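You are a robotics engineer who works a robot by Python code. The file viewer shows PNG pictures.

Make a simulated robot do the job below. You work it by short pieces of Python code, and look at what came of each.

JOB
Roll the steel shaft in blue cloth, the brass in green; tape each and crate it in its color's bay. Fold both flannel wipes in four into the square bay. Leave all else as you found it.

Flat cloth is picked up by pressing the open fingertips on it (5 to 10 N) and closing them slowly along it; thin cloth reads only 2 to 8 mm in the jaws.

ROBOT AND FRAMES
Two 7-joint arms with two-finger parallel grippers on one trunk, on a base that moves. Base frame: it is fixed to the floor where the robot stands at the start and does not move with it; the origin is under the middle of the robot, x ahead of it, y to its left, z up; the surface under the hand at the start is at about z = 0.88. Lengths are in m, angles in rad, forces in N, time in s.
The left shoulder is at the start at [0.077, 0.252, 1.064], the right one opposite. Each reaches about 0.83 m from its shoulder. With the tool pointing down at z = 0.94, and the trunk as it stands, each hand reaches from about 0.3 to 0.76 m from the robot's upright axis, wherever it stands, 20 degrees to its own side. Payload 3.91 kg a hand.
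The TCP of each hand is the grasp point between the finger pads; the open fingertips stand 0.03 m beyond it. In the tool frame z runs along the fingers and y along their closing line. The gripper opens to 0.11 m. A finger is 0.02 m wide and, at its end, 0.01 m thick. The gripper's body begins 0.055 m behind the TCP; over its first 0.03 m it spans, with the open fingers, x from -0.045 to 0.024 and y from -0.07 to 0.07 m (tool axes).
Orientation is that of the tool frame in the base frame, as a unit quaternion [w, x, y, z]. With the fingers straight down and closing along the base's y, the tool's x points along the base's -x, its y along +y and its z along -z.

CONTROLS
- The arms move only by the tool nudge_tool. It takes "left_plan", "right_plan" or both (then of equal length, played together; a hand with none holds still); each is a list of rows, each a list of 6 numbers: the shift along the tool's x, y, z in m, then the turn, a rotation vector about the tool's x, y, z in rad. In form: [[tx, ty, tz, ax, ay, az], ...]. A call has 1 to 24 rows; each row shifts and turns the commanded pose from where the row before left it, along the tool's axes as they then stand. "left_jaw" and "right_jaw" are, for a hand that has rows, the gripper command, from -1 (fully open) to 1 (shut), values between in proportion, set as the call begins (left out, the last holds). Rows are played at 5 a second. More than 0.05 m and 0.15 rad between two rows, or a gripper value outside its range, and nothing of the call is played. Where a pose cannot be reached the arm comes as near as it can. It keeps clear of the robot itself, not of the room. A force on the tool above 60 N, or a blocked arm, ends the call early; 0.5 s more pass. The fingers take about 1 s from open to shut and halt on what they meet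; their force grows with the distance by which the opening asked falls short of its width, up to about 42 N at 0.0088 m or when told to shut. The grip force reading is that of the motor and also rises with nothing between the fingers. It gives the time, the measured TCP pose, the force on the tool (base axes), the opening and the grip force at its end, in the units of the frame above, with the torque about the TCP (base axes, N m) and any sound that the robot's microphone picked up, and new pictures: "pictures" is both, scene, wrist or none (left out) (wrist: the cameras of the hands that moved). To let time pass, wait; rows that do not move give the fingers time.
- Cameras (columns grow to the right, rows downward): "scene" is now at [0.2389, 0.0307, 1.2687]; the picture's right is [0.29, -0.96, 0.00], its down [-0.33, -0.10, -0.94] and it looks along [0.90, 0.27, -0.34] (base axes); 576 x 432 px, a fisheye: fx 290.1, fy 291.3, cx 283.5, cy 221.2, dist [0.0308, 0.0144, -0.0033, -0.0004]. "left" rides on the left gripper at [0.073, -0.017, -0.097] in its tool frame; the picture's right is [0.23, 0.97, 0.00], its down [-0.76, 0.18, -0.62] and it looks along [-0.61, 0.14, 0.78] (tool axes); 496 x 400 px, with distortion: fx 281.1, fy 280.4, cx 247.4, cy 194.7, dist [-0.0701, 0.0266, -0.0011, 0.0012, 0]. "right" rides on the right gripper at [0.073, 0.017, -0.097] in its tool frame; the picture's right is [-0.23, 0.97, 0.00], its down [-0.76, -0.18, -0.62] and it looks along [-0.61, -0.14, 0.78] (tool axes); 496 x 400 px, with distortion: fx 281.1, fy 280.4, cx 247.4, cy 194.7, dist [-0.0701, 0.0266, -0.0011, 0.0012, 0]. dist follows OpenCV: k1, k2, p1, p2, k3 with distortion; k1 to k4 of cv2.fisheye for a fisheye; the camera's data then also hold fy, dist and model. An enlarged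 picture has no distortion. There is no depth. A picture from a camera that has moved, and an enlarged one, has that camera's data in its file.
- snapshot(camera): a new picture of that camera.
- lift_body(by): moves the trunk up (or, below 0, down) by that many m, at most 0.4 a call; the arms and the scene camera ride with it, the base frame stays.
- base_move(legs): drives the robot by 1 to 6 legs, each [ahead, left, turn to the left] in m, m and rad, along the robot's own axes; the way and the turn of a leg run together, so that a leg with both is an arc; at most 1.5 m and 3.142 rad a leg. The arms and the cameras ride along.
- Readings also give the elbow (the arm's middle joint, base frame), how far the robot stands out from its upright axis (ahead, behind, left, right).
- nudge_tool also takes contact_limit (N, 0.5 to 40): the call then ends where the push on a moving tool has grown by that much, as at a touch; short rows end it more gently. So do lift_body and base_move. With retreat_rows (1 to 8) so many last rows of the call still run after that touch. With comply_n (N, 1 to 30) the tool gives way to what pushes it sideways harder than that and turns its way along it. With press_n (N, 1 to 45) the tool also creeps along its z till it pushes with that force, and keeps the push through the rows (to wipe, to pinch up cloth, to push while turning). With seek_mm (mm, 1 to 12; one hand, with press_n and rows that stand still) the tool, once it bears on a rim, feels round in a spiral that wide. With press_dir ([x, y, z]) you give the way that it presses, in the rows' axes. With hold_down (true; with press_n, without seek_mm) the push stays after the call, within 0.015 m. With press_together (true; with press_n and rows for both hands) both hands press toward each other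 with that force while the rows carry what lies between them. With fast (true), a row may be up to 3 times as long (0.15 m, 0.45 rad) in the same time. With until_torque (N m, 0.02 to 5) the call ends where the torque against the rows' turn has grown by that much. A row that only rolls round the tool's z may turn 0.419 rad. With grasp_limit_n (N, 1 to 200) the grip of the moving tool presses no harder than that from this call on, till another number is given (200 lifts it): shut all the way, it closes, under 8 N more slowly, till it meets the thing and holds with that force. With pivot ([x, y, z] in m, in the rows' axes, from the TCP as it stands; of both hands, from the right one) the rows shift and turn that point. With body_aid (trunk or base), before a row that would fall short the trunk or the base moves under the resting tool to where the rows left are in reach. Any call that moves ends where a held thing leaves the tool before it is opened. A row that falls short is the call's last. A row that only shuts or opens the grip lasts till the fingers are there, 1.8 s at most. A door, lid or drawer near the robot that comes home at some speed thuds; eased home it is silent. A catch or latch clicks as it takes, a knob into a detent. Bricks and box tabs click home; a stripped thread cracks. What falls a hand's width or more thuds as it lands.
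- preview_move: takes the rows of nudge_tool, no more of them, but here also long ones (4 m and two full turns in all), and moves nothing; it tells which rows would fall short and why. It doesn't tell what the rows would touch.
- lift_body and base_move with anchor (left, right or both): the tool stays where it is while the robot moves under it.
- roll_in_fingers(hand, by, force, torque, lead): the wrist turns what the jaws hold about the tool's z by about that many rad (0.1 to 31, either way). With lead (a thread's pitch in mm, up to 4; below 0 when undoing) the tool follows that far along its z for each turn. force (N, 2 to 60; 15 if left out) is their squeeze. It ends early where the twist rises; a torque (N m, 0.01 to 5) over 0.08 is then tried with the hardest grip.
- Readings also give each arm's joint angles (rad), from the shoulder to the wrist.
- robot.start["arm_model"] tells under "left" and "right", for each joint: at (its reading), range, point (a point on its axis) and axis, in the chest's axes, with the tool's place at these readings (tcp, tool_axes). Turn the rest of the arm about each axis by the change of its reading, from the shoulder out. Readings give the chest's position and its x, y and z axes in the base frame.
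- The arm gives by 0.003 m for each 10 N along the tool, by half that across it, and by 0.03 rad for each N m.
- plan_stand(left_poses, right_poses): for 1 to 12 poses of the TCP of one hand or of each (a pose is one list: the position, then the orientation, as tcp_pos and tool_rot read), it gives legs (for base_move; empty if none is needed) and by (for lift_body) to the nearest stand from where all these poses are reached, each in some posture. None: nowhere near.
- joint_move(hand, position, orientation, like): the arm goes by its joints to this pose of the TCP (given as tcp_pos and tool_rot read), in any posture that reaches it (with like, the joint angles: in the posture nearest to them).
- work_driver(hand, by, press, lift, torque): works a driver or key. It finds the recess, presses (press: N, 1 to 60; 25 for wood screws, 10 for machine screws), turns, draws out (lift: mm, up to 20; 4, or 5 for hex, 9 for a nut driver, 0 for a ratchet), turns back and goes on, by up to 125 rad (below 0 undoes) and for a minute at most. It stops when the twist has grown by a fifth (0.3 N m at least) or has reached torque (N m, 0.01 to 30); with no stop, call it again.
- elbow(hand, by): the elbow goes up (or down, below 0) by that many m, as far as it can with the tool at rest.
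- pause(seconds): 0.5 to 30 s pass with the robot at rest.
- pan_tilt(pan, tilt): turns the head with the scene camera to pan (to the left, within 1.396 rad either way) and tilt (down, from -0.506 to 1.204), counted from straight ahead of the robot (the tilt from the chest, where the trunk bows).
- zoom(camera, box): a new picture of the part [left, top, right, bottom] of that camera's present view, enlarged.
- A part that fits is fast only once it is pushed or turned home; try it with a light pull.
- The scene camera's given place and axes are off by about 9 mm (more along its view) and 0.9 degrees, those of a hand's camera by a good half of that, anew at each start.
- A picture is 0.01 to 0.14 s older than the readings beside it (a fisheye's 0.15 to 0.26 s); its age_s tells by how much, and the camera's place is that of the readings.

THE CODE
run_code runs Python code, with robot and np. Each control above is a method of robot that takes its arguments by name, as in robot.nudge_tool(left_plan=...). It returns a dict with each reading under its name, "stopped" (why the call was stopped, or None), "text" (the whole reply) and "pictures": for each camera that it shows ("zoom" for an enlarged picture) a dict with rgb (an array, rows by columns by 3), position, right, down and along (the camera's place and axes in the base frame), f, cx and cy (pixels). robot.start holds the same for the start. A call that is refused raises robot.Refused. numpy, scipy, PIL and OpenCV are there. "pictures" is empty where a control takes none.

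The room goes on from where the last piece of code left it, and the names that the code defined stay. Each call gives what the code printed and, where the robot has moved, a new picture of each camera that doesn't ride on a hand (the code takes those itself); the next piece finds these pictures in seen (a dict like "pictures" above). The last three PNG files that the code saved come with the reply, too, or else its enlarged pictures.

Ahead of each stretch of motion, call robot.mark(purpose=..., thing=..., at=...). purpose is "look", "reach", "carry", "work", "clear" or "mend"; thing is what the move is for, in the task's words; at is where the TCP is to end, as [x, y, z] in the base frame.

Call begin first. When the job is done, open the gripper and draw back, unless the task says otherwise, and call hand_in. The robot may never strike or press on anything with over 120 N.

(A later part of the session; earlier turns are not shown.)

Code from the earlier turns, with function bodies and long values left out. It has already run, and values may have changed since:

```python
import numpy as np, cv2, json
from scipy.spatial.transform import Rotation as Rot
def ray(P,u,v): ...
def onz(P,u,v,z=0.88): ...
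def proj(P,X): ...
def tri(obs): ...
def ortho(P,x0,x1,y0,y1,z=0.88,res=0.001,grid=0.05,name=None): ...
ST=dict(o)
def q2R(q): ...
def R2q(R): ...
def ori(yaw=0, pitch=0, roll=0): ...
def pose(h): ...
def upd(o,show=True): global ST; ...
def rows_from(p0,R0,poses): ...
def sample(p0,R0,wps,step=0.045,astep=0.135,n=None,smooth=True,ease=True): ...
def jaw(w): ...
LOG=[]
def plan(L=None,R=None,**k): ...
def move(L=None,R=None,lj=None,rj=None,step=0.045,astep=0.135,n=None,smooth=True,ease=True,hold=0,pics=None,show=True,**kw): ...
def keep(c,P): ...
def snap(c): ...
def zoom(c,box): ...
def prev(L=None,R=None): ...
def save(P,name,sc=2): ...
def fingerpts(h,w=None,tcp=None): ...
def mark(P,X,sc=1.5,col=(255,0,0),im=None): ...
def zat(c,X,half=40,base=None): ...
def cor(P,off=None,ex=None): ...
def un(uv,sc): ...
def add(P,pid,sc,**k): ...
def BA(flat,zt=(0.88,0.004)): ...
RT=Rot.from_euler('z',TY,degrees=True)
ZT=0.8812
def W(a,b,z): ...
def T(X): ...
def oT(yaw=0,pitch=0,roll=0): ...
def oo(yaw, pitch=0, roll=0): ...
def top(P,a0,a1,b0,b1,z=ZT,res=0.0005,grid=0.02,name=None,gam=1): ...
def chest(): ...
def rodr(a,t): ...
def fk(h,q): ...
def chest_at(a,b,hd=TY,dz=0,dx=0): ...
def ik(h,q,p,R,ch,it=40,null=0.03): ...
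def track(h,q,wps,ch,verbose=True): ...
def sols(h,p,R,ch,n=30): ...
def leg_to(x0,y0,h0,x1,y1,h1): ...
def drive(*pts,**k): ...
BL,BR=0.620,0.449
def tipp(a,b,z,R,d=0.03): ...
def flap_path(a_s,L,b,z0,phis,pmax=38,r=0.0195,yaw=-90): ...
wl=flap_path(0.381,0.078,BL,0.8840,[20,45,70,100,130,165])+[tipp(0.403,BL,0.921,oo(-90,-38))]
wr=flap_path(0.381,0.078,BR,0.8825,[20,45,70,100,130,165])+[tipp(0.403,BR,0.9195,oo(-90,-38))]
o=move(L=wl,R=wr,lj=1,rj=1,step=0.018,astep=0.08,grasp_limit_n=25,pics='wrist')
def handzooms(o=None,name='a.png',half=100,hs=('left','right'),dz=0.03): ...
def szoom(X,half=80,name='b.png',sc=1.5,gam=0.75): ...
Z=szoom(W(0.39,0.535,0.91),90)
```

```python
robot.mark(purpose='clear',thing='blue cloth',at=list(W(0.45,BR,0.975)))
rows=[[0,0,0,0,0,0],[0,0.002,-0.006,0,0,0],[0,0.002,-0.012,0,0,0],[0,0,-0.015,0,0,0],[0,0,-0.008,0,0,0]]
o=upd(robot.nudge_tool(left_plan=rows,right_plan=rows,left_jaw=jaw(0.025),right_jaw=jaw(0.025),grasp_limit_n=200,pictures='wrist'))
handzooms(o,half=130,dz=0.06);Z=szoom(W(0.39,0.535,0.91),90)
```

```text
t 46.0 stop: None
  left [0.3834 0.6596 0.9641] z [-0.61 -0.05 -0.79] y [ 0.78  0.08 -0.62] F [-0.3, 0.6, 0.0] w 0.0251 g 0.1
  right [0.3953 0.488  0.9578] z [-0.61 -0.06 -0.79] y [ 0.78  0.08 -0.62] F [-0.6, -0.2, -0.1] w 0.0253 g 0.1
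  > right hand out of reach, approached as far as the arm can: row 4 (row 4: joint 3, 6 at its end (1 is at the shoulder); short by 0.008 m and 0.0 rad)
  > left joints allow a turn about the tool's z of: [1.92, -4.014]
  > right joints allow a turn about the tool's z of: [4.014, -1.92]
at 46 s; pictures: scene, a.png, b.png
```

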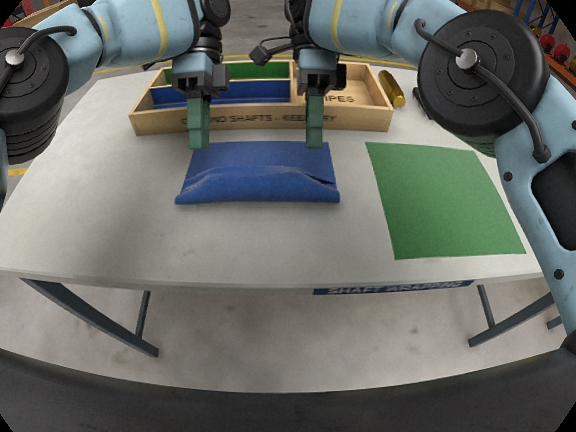

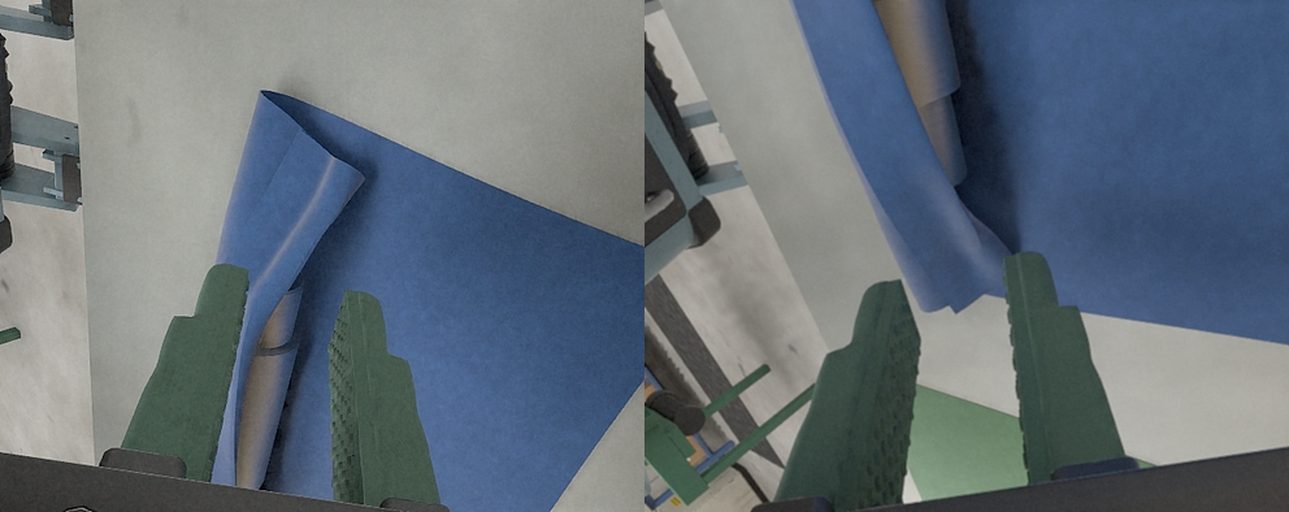

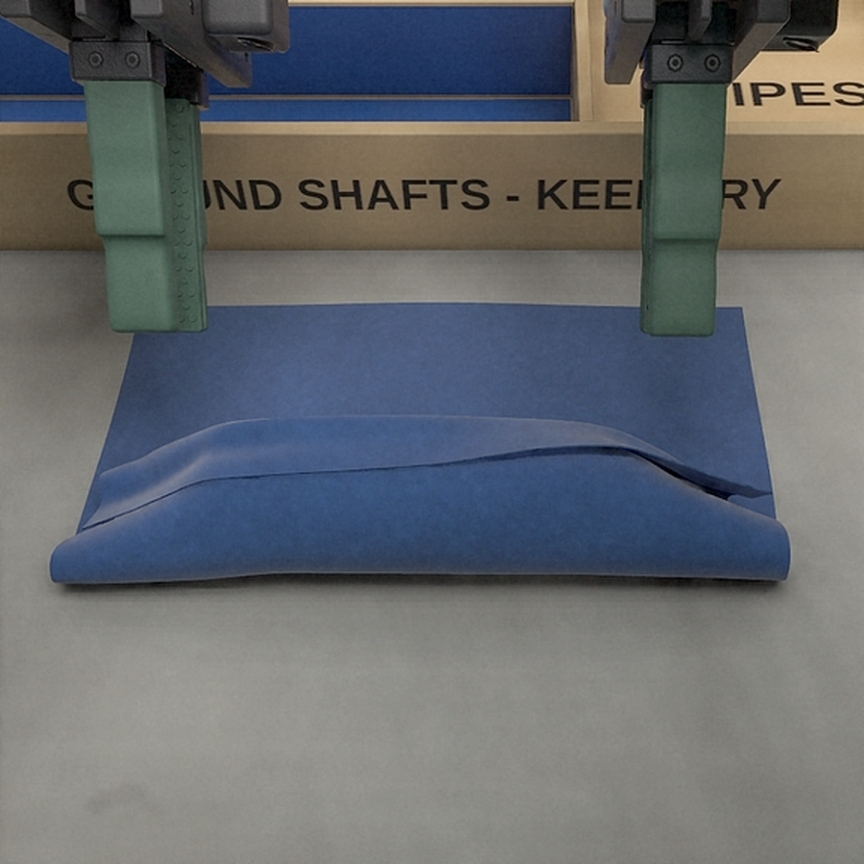

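```python
ZL,ZR=[P for P in LOG if P.get('zoom') and P['cam']=='left'][-1],[P for P in LOG if P.get('zoom') and P['cam']=='right'][-1]
def sil(P,u,v,zc,r,side):
    p,d=ray(cor(P),u,v);p=T(p);d=T(d);n=np.array([-d[2],d[0]]);n/=np.linalg.norm(n)   # n points ahead
    a=(n[0]*p[0]+n[1]*(p[2]-zc)-side*r)/n[0]
    t=((a-p[0])*d[0]+(zc-p[2])*d[2])/(d[0]**2+d[2]**2)
    return round(a,4),round(p[1]+t*d[1],3)
zc=ZT+0.0015+0.019
print(sil(ZL,*un((291,375),1.3),zc,0.019,1),sil(ZL,*un((266,485),1.3),zc,0.019,1),sil(ZR,*un((960-645,85),1.3),zc,0.019,1),sil(ZR,*un((945-645,5),1.3),zc,0.019,1))
AL=22
def plate(ac,b,s_,gap=0.0,R=0.022,al=AL,yaw=0):
    Q=Rot.from_euler('z',yaw,degrees=True)*oo(-180,90-al);M=Q.as_matrix()
    return (W(ac,b,ZT+R)-(0.03-s_)*M[:,2]+(0.01+R+gap)*M[:,0],Q)
wr=[(W(0.40,0.47,0.99),oo(-125,5)),(W(0.37,0.52,0.975),oo(-170,50)),plate(0.385,0.536,0.005,0.008),plate(0.44,0.536,0.06)]
wl=[(W(0.41,0.68,1.0),oo(-80,-15)),(W(0.38,0.78,1.0),oo(-70,0))]
print([T(w[0]) for w in wr])
prev(L=wl);prev(R=wr)
track('right',ST['right_joint angles'],wr,chest());
```

```text
(np.float64(0.383), np.float64(0.557)) (np.float64(0.3845), np.float64(0.485)) (np.float64(0.385), np.float64(0.488)) (np.float64(0.3856), np.float64(0.507))
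[array([0.4 , 0.47, 0.99]), array([0.37 , 0.52 , 0.975]), array([0.3768, 0.536 , 0.9497]), array([0.4798, 0.536 , 0.9216])]
every row is in reach
every row is in reach
right  [ 2.58  0.27 -1.81  1.57 -1.22  1.44  0.28] err 0.000 marg 0.39 elb [0.25 0.19 1.2 ]
right  [ 2.47  0.18 -1.75  2.05 -2.16  1.6   1.75] err 0.000 marg 0.41 elb [0.27 0.22 1.17]
right  [ 2.46  0.03 -1.96  2.07 -2.49  1.7   2.16] err 0.000 marg 0.31 elb [0.27 0.27 1.16]
right  [ 2.39  0.05 -2.06  1.75 -2.59  1.41  2.05] err 0.000 marg 0.27 elb [0.28 0.26 1.14]
at 46 s; pictures: scene
```

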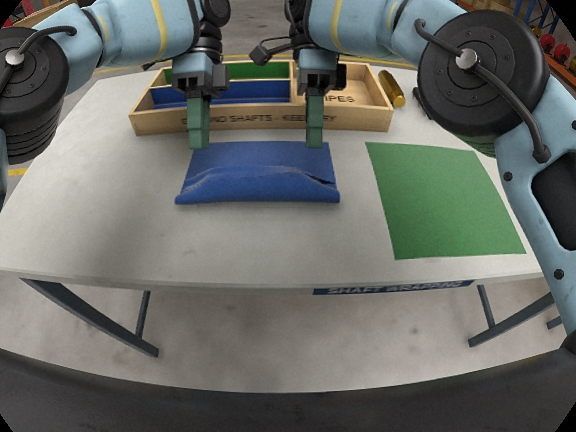

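```python
wr=[(W(0.41,0.46,0.99),oo(-120,0)),(W(0.375,0.51,0.975),oo(-165,45)),plate(0.385,0.536,0.005,0.008)]
wl=[(W(0.43,0.70,0.995),oo(-90,-15,-8)),(W(0.43,0.77,0.985),oo(-90,0,-25))]
prev(L=wl,R=wr)
robot.mark(purpose='reach',thing='steel shaft in blue cloth',at=list(wr[-1][0]))
o=move(L=wl,R=wr,lj=jaw(0.08),rj=jaw(0.056),pics='wrist')
save(o['pictures']['left'],'a.png');save(o['pictures']['right'],'b.png');print(o['right_joint angles'])
```

```text
Traceback (most recent call last):
  File "code26", line 3, in <module>
    prev(L=wl,R=wr)
    ~~~~^^^^^^^^^^^
  File "code4", line 81, in prev
    print(robot.preview_move(**a)['text'])
          ~~~~~~~~~~~~~~~~~~^^^^^
Refused: give rows for one hand, or as many for the one as for the other
at 46 s; pictures: none, as the robot has not moved
```

```python
def prev(L=None,R=None):
    a={h+'_plan':rows_from(*pose(h),[(x[0],x[1]) for x in w]) for h,w in(('left',L),('right',R)) if w}
    n=max(len(v) for v in a.values());a={k:v+[[0.]*6]*(n-len(v)) for k,v in a.items()}
    t=robot.preview_move(**a)['text'];print(t);return t.startswith('every')
if prev(L=wl,R=wr):
    robot.mark(purpose='reach',thing='steel shaft in blue cloth',at=list(wr[-1][0]))
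    o=move(L=wl,R=wr,lj=jaw(0.08),rj=jaw(0.056),pics='wrist')
    save(o['pictures']['left'],'a.png');save(o['pictures']['right'],'b.png');print(o['right_joint angles'])
```

```text
every row is in reach
t 50.1 stop: None
  left [0.3552 0.8081 0.9847] z [ 0.04 -0.42 -0.91] y [ 1.   0.1 -0. ] F [-0.2, -0.2, 0.1] w 0.0795 g 0.0
  right [0.3233 0.5701 0.9498] z [ 0.93  0.09 -0.37] y [ 0.09 -1.    0.  ] F [-0.3, -0.1, 0.0] w 0.0562 g 0.0
  > left joints allow a turn about the tool's z of: [2.094, -4.189]
  > right joints allow a turn about the tool's z of: [1.222, -0.873]
[2.613, -0.051, -2.079, 2.065, -2.389, 1.59, 2.304]
at 50 s; pictures: scene, a.png, b.png
```

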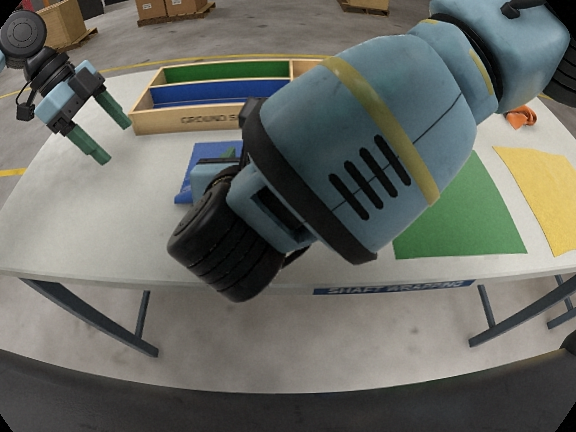

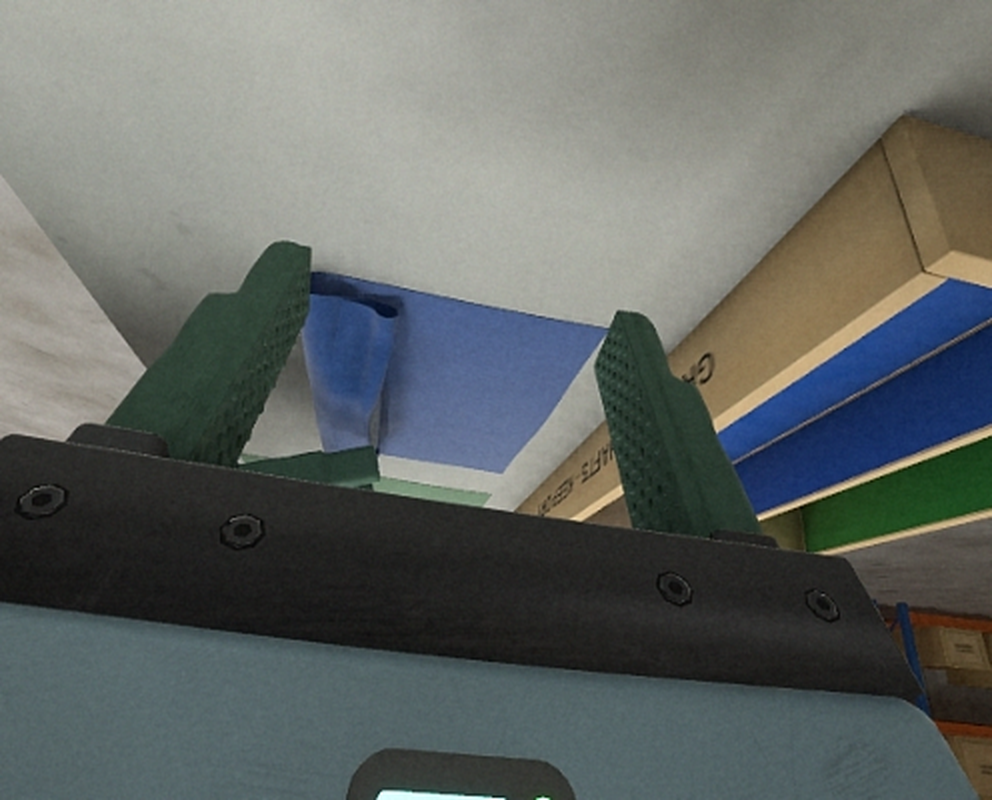

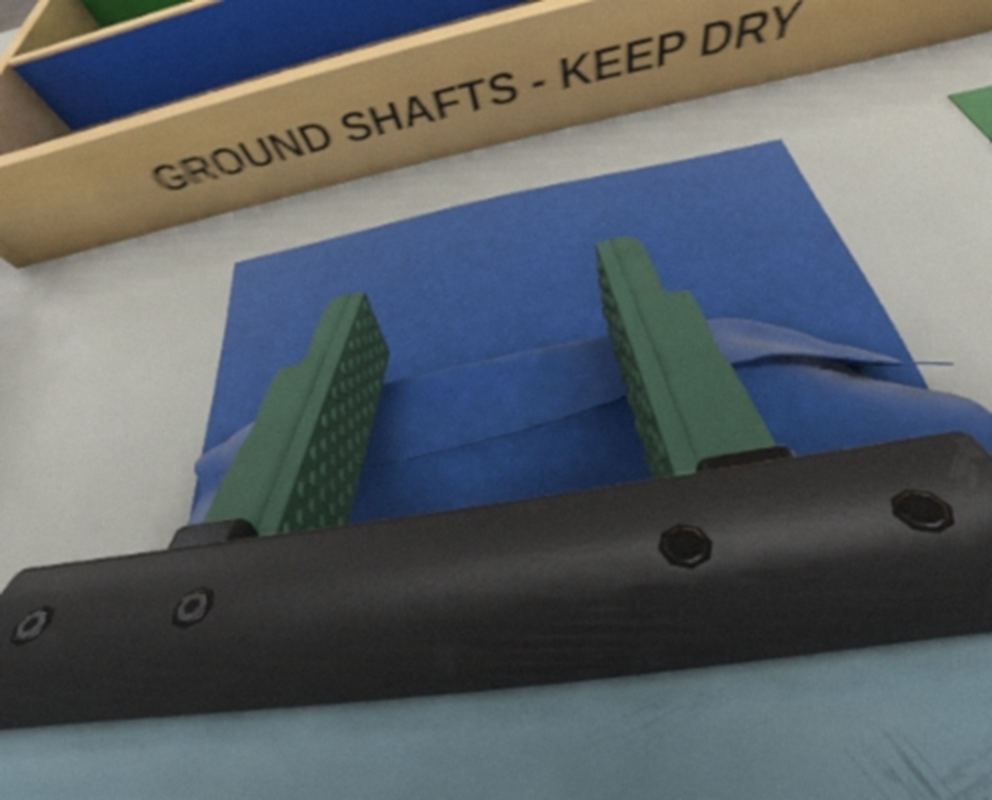

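```python
def stroke(h,d,al=AL,n=12,F=7):
    w=np.ones(n);w[0]=w[-1]=0.5;w/=w.sum();v=np.array([np.sin(np.radians(al)),0,1+np.cos(np.radians(al))])*d
    rows=[[float(x) for x in np.r_[v*k,0,0,0]] for k in w]
    return upd(robot.nudge_tool(**{h+'_plan':rows},press_n=F,press_dir=[-1,0,0],pictures='wrist'))
def implied(h,s_,al=AL):
    p,R=pose(h);M=R.as_matrix();q=T(p+(0.03-s_)*M[:,2]-0.01*M[:,0]);Rr=(q[2]-ZT)/(1+np.cos(np.radians(al)))
    print('implied roll centre a %.4f R %.4f'%(q[0]-Rr*np.sin(np.radians(al)),Rr))
robot.mark(purpose='work',thing='steel shaft in blue cloth',at=list(plate(0.44,0.536,0.06)[0]))
o=upd(robot.nudge_tool(right_plan=[[-0.004,0,0,0,0,0]]*4,contact_limit=4));implied('right',0.005)
if o['stopped']:
    o=stroke('right',0.055);implied('right',0.06)
    save(keep('right',o['pictures']['right']),'b.png');Z=zoom('left',[130,110,330,270]);save(Z,'a.png')
```

```text
t 51.3 stop: None
  left [0.3551 0.8081 0.9852] z [ 0.04 -0.42 -0.91] y [ 1.   0.1 -0. ] F [-0.3, -0.2, 0.1] w 0.0795 g 0.0
  right [0.3178 0.5691 0.9361] z [ 0.93  0.09 -0.37] y [ 0.09 -1.    0.  ] F [0.8, 0.1, 2.2] w 0.0562 g 0.1
  > right joints allow a turn about the tool's z of: [1.222, -0.873]
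implied roll centre a 0.3833 R 0.0189
at 51 s; pictures: scene
```

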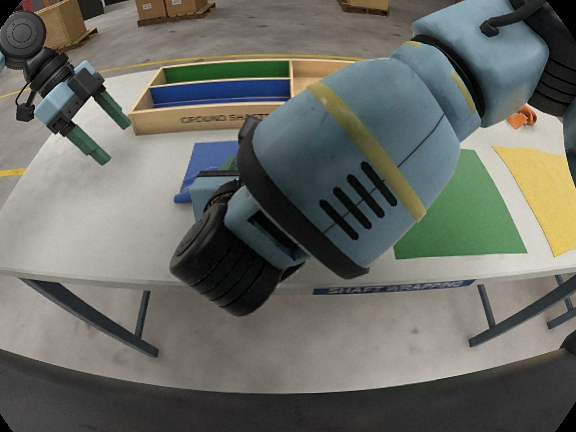

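```python
Z0_=zoom('left',[130,110,330,270]);save(Z0_,'c.png')
o=stroke('right',0.055);implied('right',0.06)
save(keep('right',o['pictures']['right']),'b.png');Z=zoom('left',[130,110,330,270]);save(Z,'a.png')
```

```text
t 54.2 stop: None
  left [0.3538 0.8078 0.9857] z [ 0.04 -0.42 -0.91] y [ 1.   0.1 -0. ] F [-0.2, -0.1, -0.3] w 0.0795 g 0.0
  right [0.4164 0.5804 0.9139] z [ 0.92  0.09 -0.38] y [ 0.09 -1.    0.  ] F [-5.5, -1.3, 13.9] w 0.0562 g 0.1
  > right joints allow a turn about the tool's z of: [1.222, -0.873]
implied roll centre a 0.4318 R 0.0182
at 54 s; pictures: scene, c.png, b.png, a.png
```

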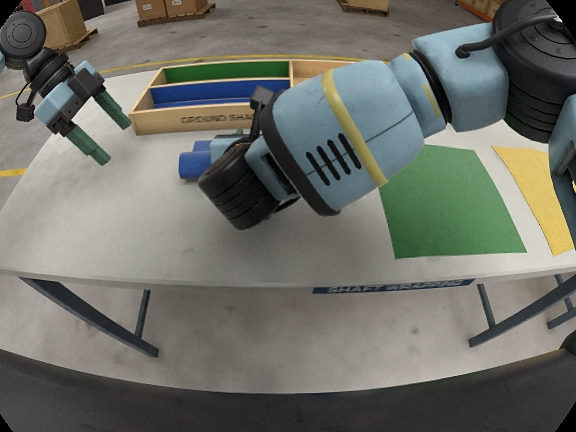

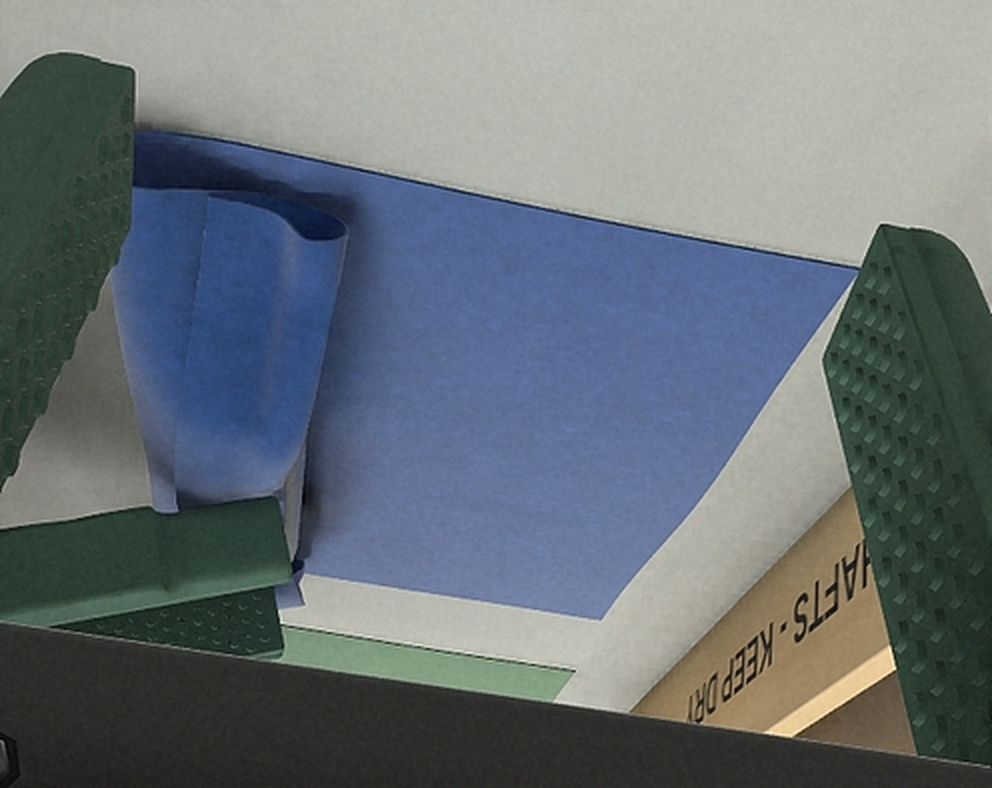

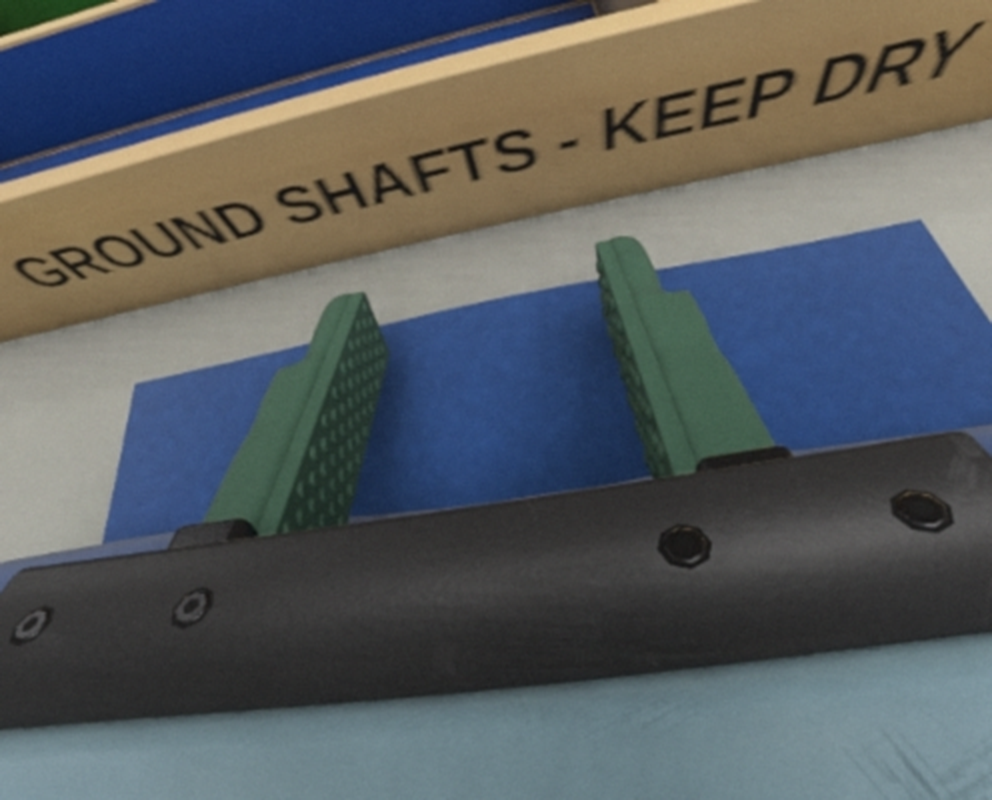

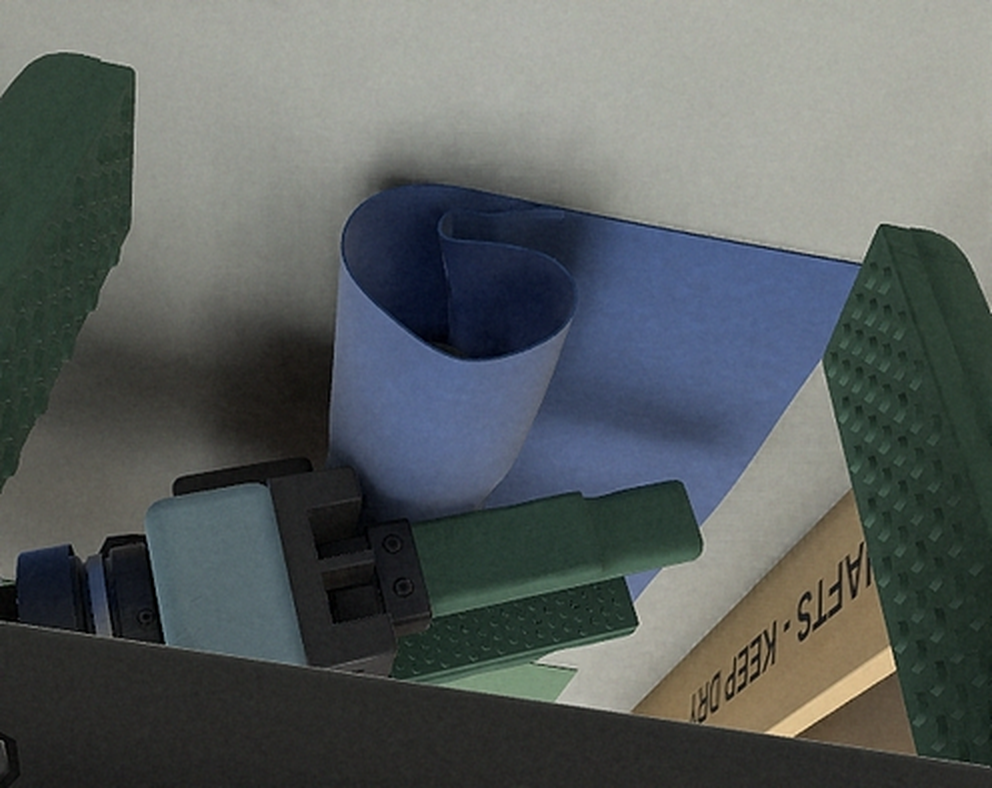

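```python
zc=ZT+0.0215
print(sil(Z,*un((330,440),2),zc,0.0215,-1),sil(Z,*un((510,470),2),zc,0.0215,1),sil(Z,*un((343,240),2),zc,0.0215,-1),sil(Z,*un((577,300),2),zc,0.0215,1))
print(T(onz(cor(Z),*un((860,265),2),ZT)), T(pose('right')[0]))
F=fingerpts('right');save(mark(cor(Z),F,2),'a.png',1)
top([P for P in LOG if P['cam']=='right'][-1],0.4,0.56,0.38,0.68,res=0.0004,grid=0.01,name='b.png')
```

```text
(np.float64(0.4289), np.float64(0.574)) (np.float64(0.4305), np.float64(0.582)) (np.float64(0.4276), np.float64(0.664)) (np.float64(0.4302), np.float64(0.663))
[0.5107 0.6564 0.8812] [0.4701 0.5378 0.9139]
at 54 s; pictures: a.png, b.png
```

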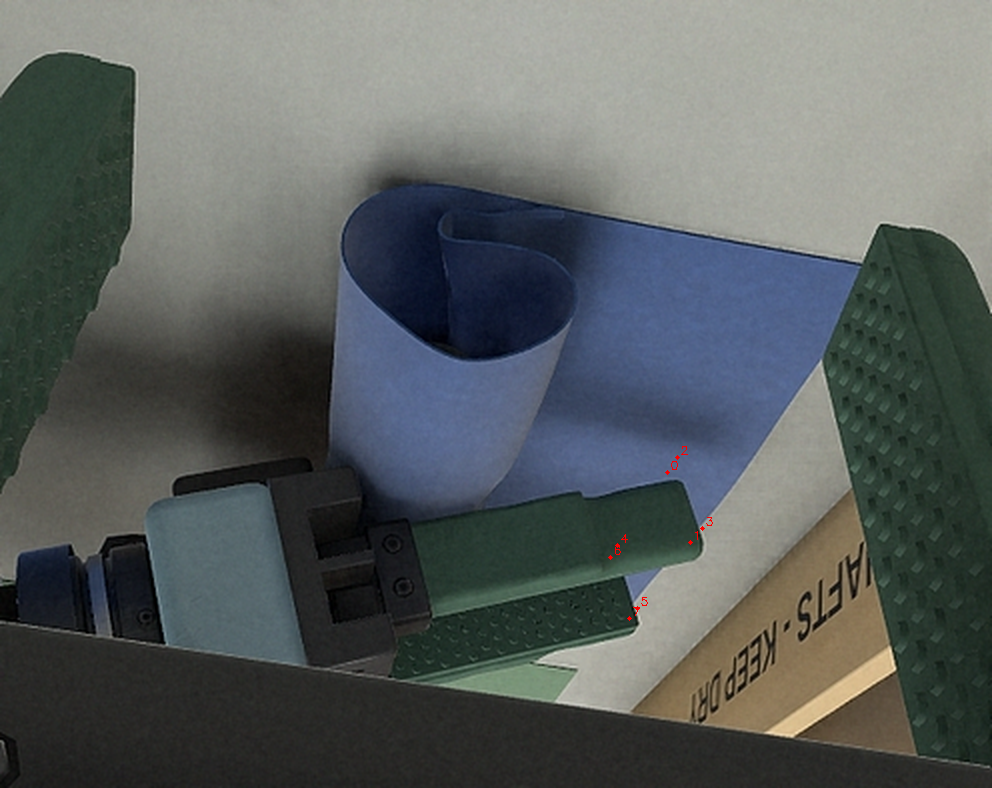

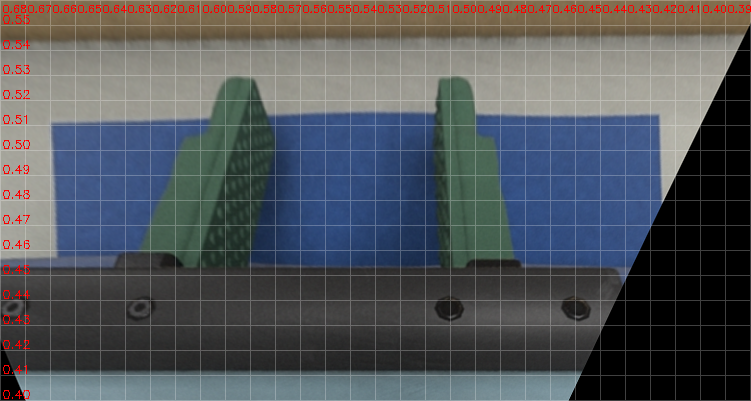

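```python
def plate2(ac,b,s_,gap,dz=-0.005,**k):
    p,Q=plate(ac,b,s_,gap,R=0.0215,**k);return (p+[0,0,dz],Q)
robot.mark(purpose='work',thing='steel shaft in blue cloth',at=list(plate2(0.474,0.536,0.048,0)[0]))
o=move(R=[plate2(0.428,0.537,0.058,0.009),plate2(0.43,0.536,0.03,0.012),plate2(0.43,0.536,0.004,0.006)],step=0.02)
Z=zoom('left',[130,110,330,270]);save(Z,'a.png');save(snap('right'),'b.png')
```

```text
t 55.7 stop: None
  left [0.3551 0.808  0.9851] z [ 0.04 -0.42 -0.91] y [ 1.    0.09 -0.  ] F [-0.4, -0.2, 0.0] w 0.0795 g 0.0
  right [0.3691 0.5726 0.9353] z [ 0.93  0.09 -0.36] y [ 0.1 -1.   0. ] F [-0.2, -0.2, -0.3] w 0.0562 g 0.1
  > right joints allow a turn about the tool's z of: [1.222, -1.047]
at 56 s; pictures: scene, a.png, b.png
```

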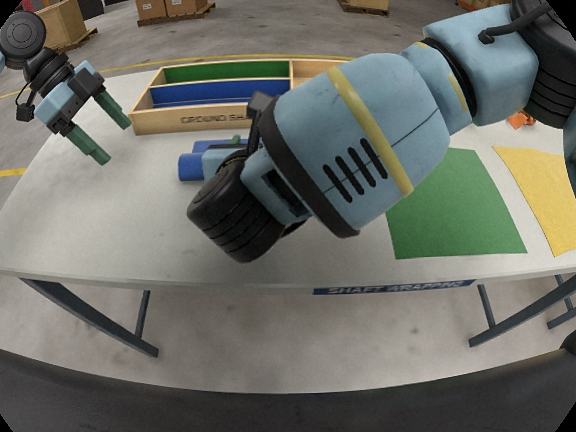

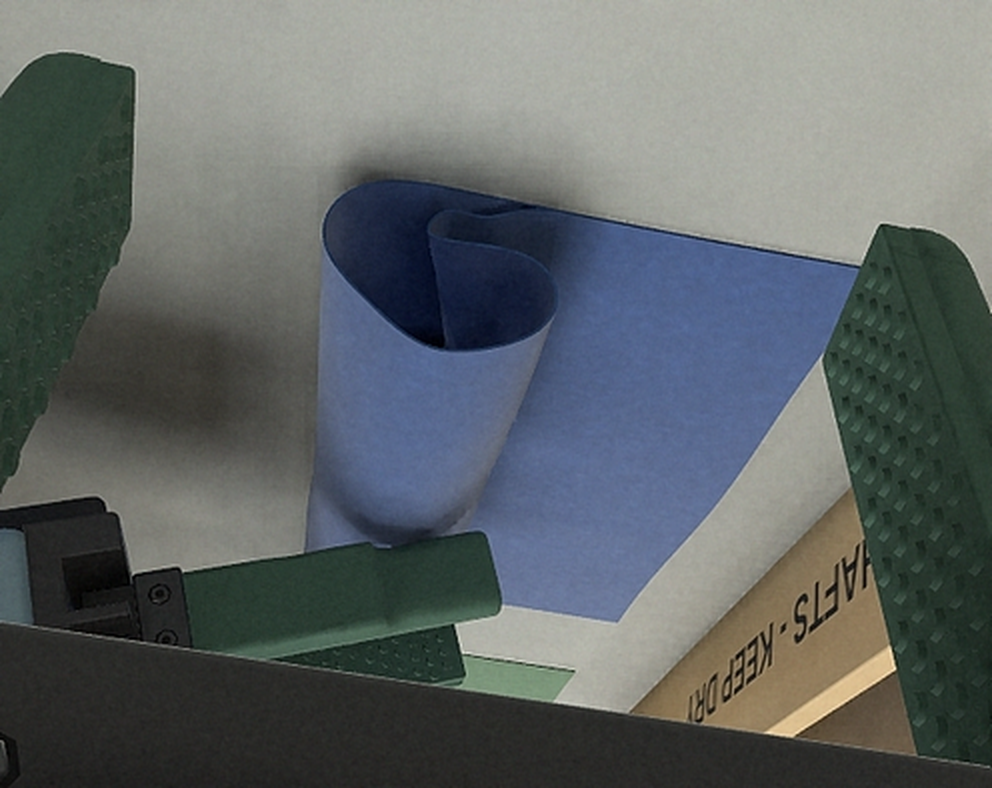

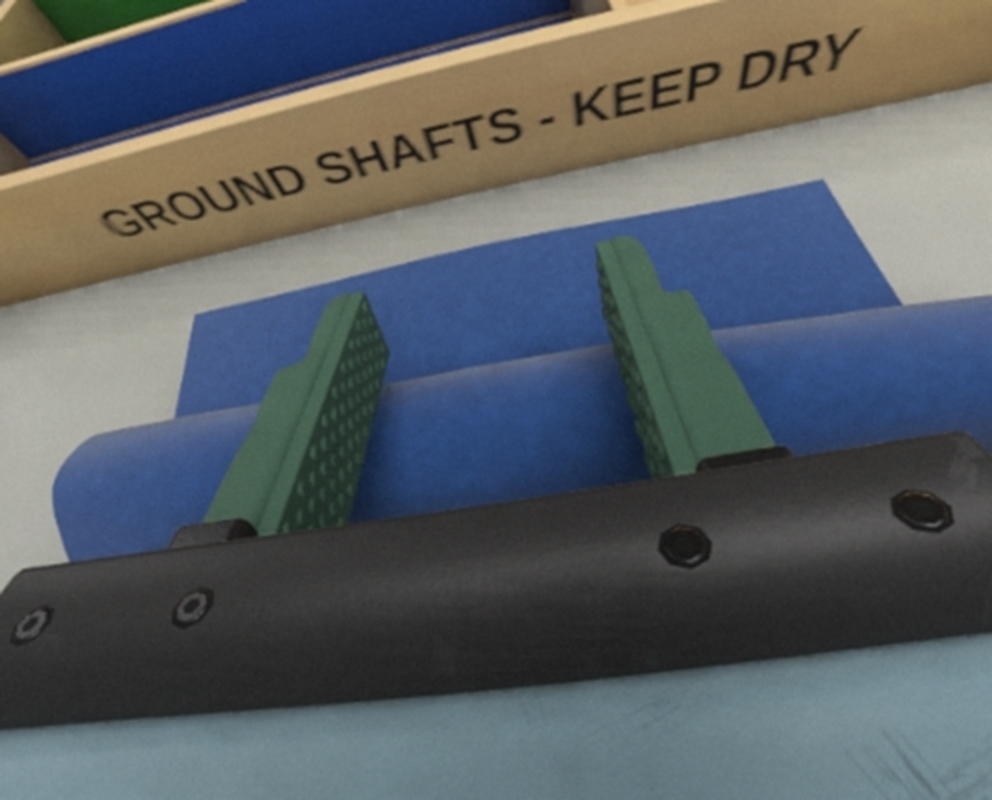

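```python
o=move(R=[plate2(0.426,0.536,0.004,-0.001)],n=2,ease=False,hold=2,press_n=7,press_dir=[-1,0,0]);implied('right',0.004)
o=stroke('right',0.048,n=10);implied('right',0.052)
save(keep('right',o['pictures']['right']),'b.png');Z=zoom('left',[130,110,330,270]);save(Z,'a.png')
```

```text
t 56.7 stop: None
  left [0.3544 0.8077 0.9854] z [ 0.04 -0.42 -0.91] y [ 1.    0.09 -0.  ] F [-0.3, -0.1, 0.1] w 0.0795 g 0.1
  right [0.3585 0.5722 0.935 ] z [ 0.93  0.09 -0.36] y [ 0.09 -1.   -0.01] F [-0.1, -0.8, 8.0] w 0.0562 g 0.1
  > right joints allow a turn about the tool's z of: [1.222, -1.047]
implied roll centre a 0.4255 R 0.0182
t 59.2 stop: None
  left [0.3545 0.8078 0.9854] z [ 0.04 -0.42 -0.91] y [ 1.    0.09 -0.  ] F [-0.2, -0.4, 0.2] w 0.0795 g 0.1
  right [0.4512 0.5814 0.9168] z [ 0.92  0.08 -0.38] y [ 0.09 -1.   -0.  ] F [1.4, 0.2, 10.6] w 0.0562 g 0.0
  > right joints allow a turn about the tool's z of: [1.222, -1.047]
implied roll centre a 0.4739 R 0.0180
at 59 s; pictures: scene, b.png, a.png
```

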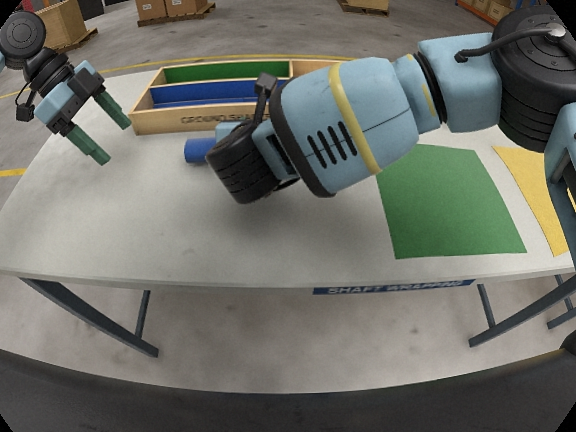

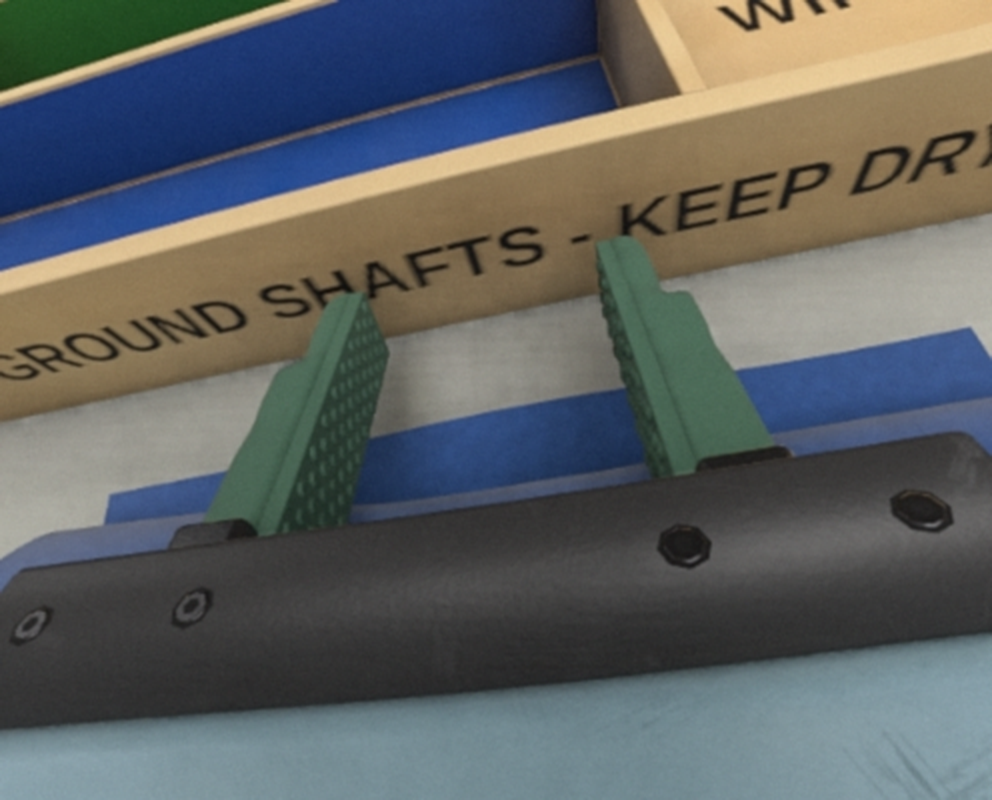

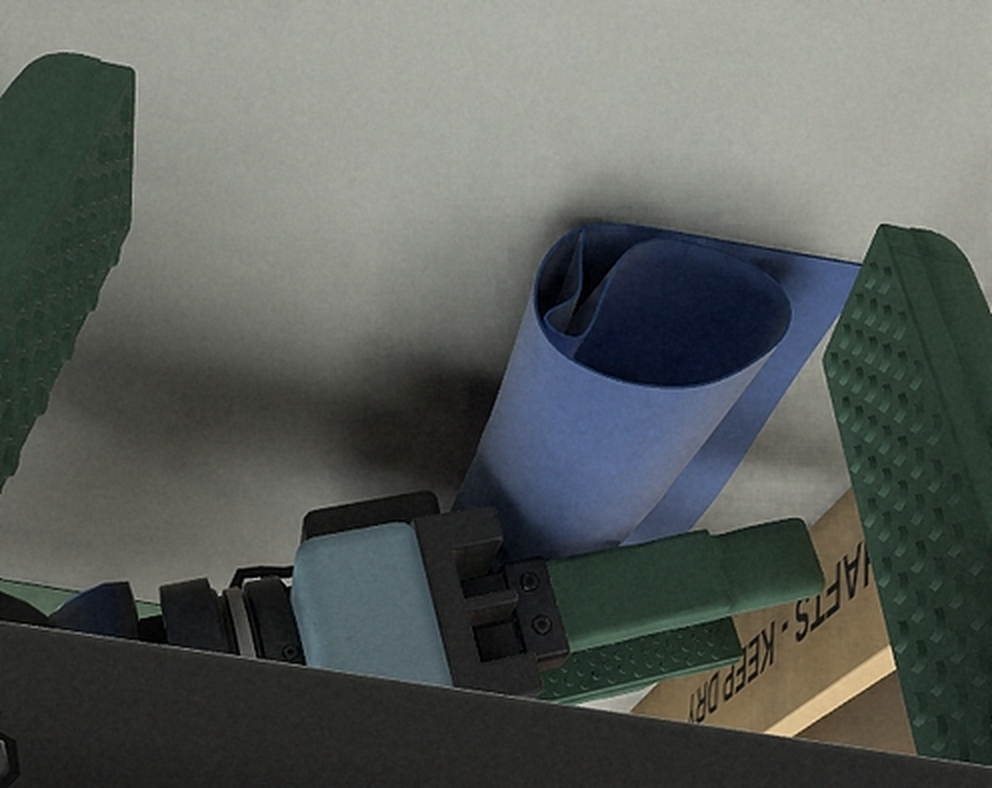

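```python
def gripose(ac,b,p,back=0.0,yaw=-90,dl=0.007,R=0.0215,side=0.0):
    Q=oo(yaw,p);z=Q.apply([0,0,1]);y=RT.apply([np.cos(np.radians(p)),0,np.sin(np.radians(p))])
    return (W(ac,b,ZT+R+0.001)-(0.03-dl+back)*z+side*y,Q)
Qp=plate2(0.4,0.5,0,0)[1]
wr=[plate2(0.468,0.536,0.05,0.016),(W(0.42,0.46,0.975),Qp),(W(0.37,0.37,0.98),oo(-180,60))]
wl=[(W(0.43,0.74,0.99),oo(-90,5,-20)),(W(0.43,0.60,0.99),oo(-90,18,-4)),gripose(0.47,0.536,20,0.04)]
prev(L=wl,R=wr)
robot.mark(purpose='reach',thing='steel shaft in blue cloth',at=list(gripose(0.47,0.536,20)[0]))
o=move(R=wr[:1],show=False,n=1)
o=move(L=wl,R=wr[1:],lj=jaw(0.056),pics='wrist',step=0.04)
save(o['pictures']['left'],'a.png');Z=szoom(W(0.47,0.535,0.91),80)
top(o['pictures']['left'],0.40,0.56,0.46,0.68,z=ZT+0.0215,res=0.0003,grid=0.01,name='c.png')
```

```text
every row is in reach
t 62.3 stop: None
  left [0.3959 0.5772 0.962 ] z [ 0.34  0.04 -0.94] y [0.94 0.09 0.34] F [-0.5, 0.1, 0.0] w 0.0565 g 0.1
  right [0.332  0.4036 0.9803] z [ 0.86  0.08 -0.5 ] y [ 0.1 -1.   0. ] F [0.0, -0.2, -0.1] w 0.0562 g 0.0
  > left joints allow a turn about the tool's z of: [2.618, -3.491]
  > right joints allow a turn about the tool's z of: [1.745, -5.236]
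at 62 s; pictures: scene, a.png, b.png, c.png
```

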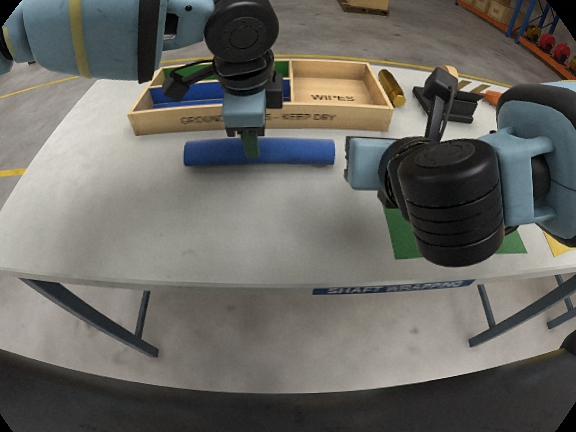

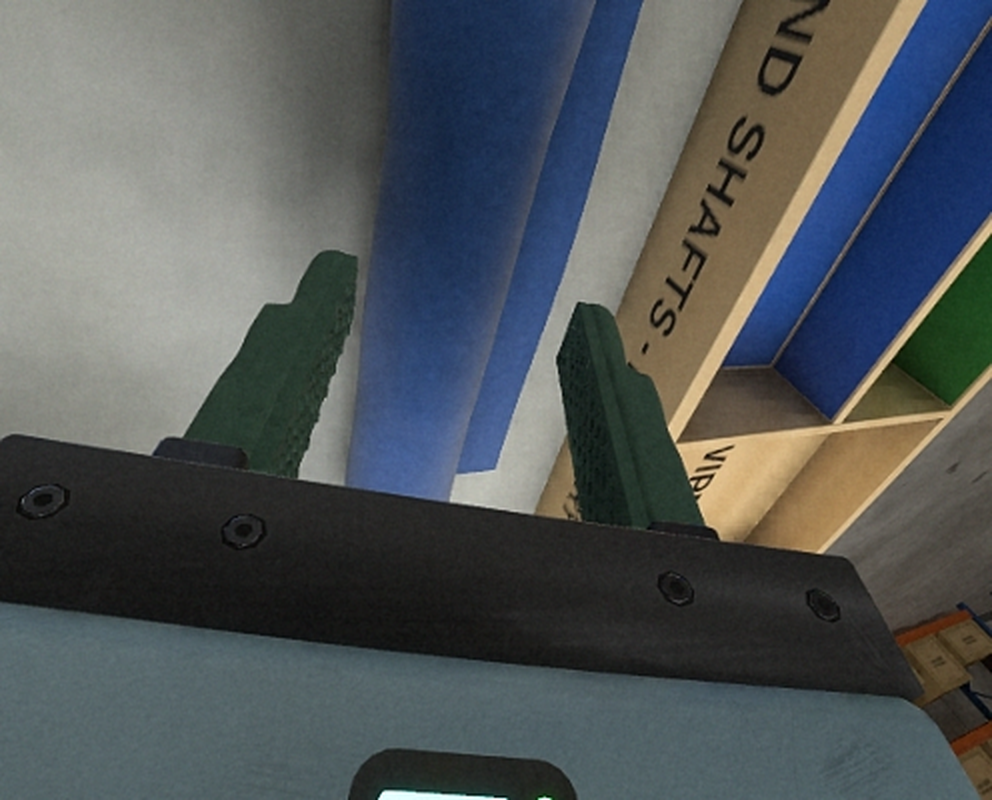

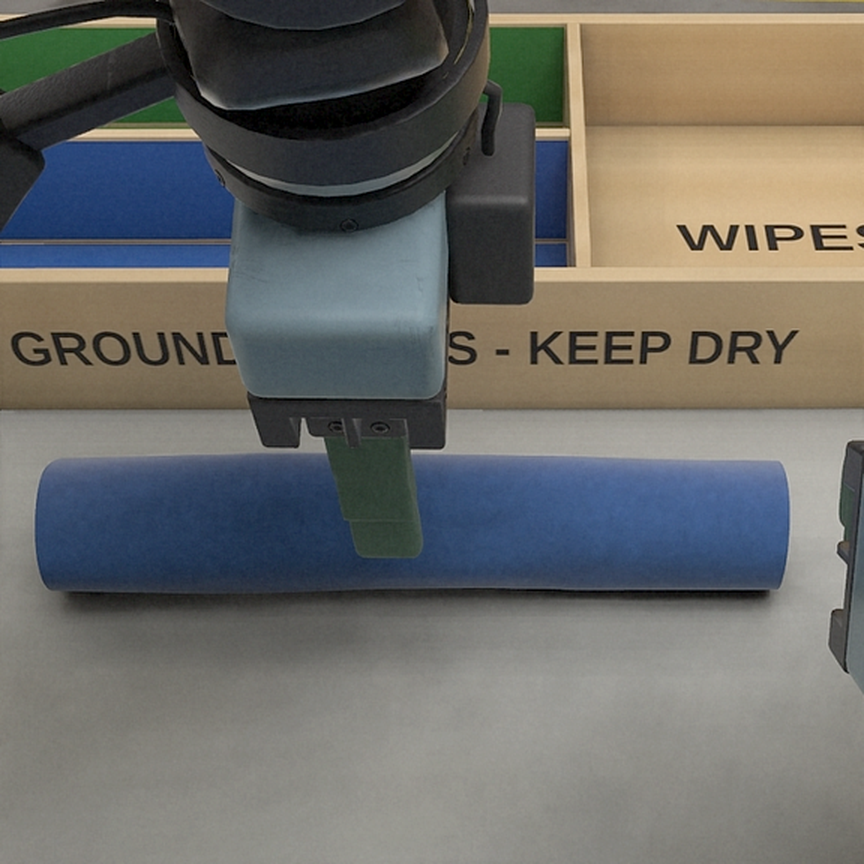

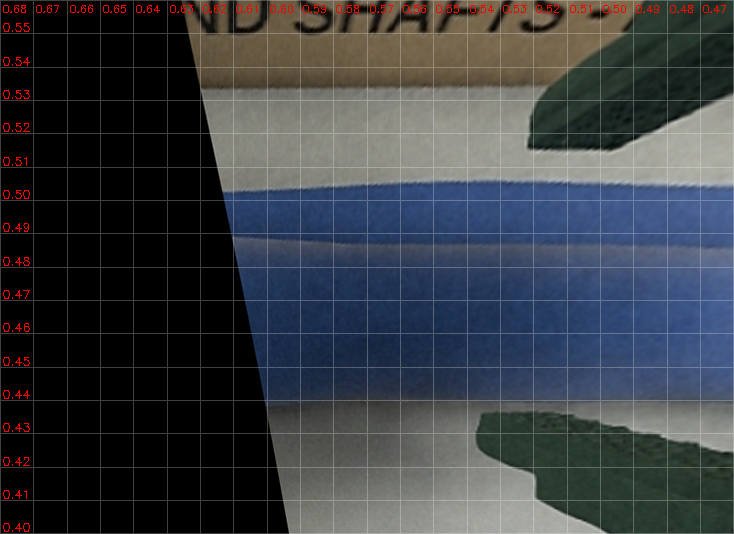

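```python
g=gripose(0.463,0.536,22,side=0.002)
robot.mark(purpose='reach',thing='steel shaft in blue cloth',at=list(g[0]))
o=move(L=[gripose(0.463,0.536,22,0.022,side=0.001),g],step=0.012,contact_limit=6)
if not o['stopped']:
    g=gripose(0.463,0.536,22)
    o=move(L=[g],n=1,lj=1,hold=2,pics='wrist');save(o['pictures']['left'],'a.png')
```

```text
t 64.3 stop: None
  left [0.4025 0.5769 0.9261] z [ 0.37  0.03 -0.93] y [0.92 0.1  0.37] F [-0.5, -0.2, 0.0] w 0.0565 g 0.1
  right [0.3324 0.4037 0.9804] z [ 0.86  0.08 -0.5 ] y [ 0.1 -1.   0. ] F [0.1, 0.0, -0.2] w 0.0562 g 0.0
  > left joints allow a turn about the tool's z of: [2.793, -3.142]
t 65.5 stop: None
  left [0.4014 0.5765 0.9257] z [ 0.38  0.04 -0.92] y [0.92 0.09 0.38] F [2.1, 0.1, 2.7] w 0.0413 g 42.1
  right [0.3325 0.4037 0.9803] z [ 0.86  0.08 -0.5 ] y [ 0.1 -1.   0. ] F [0.0, 0.0, -0.3] w 0.0562 g 0.0
  > left joints allow a turn about the tool's z of: [2.793, -3.142]
at 66 s; pictures: scene, a.png
```

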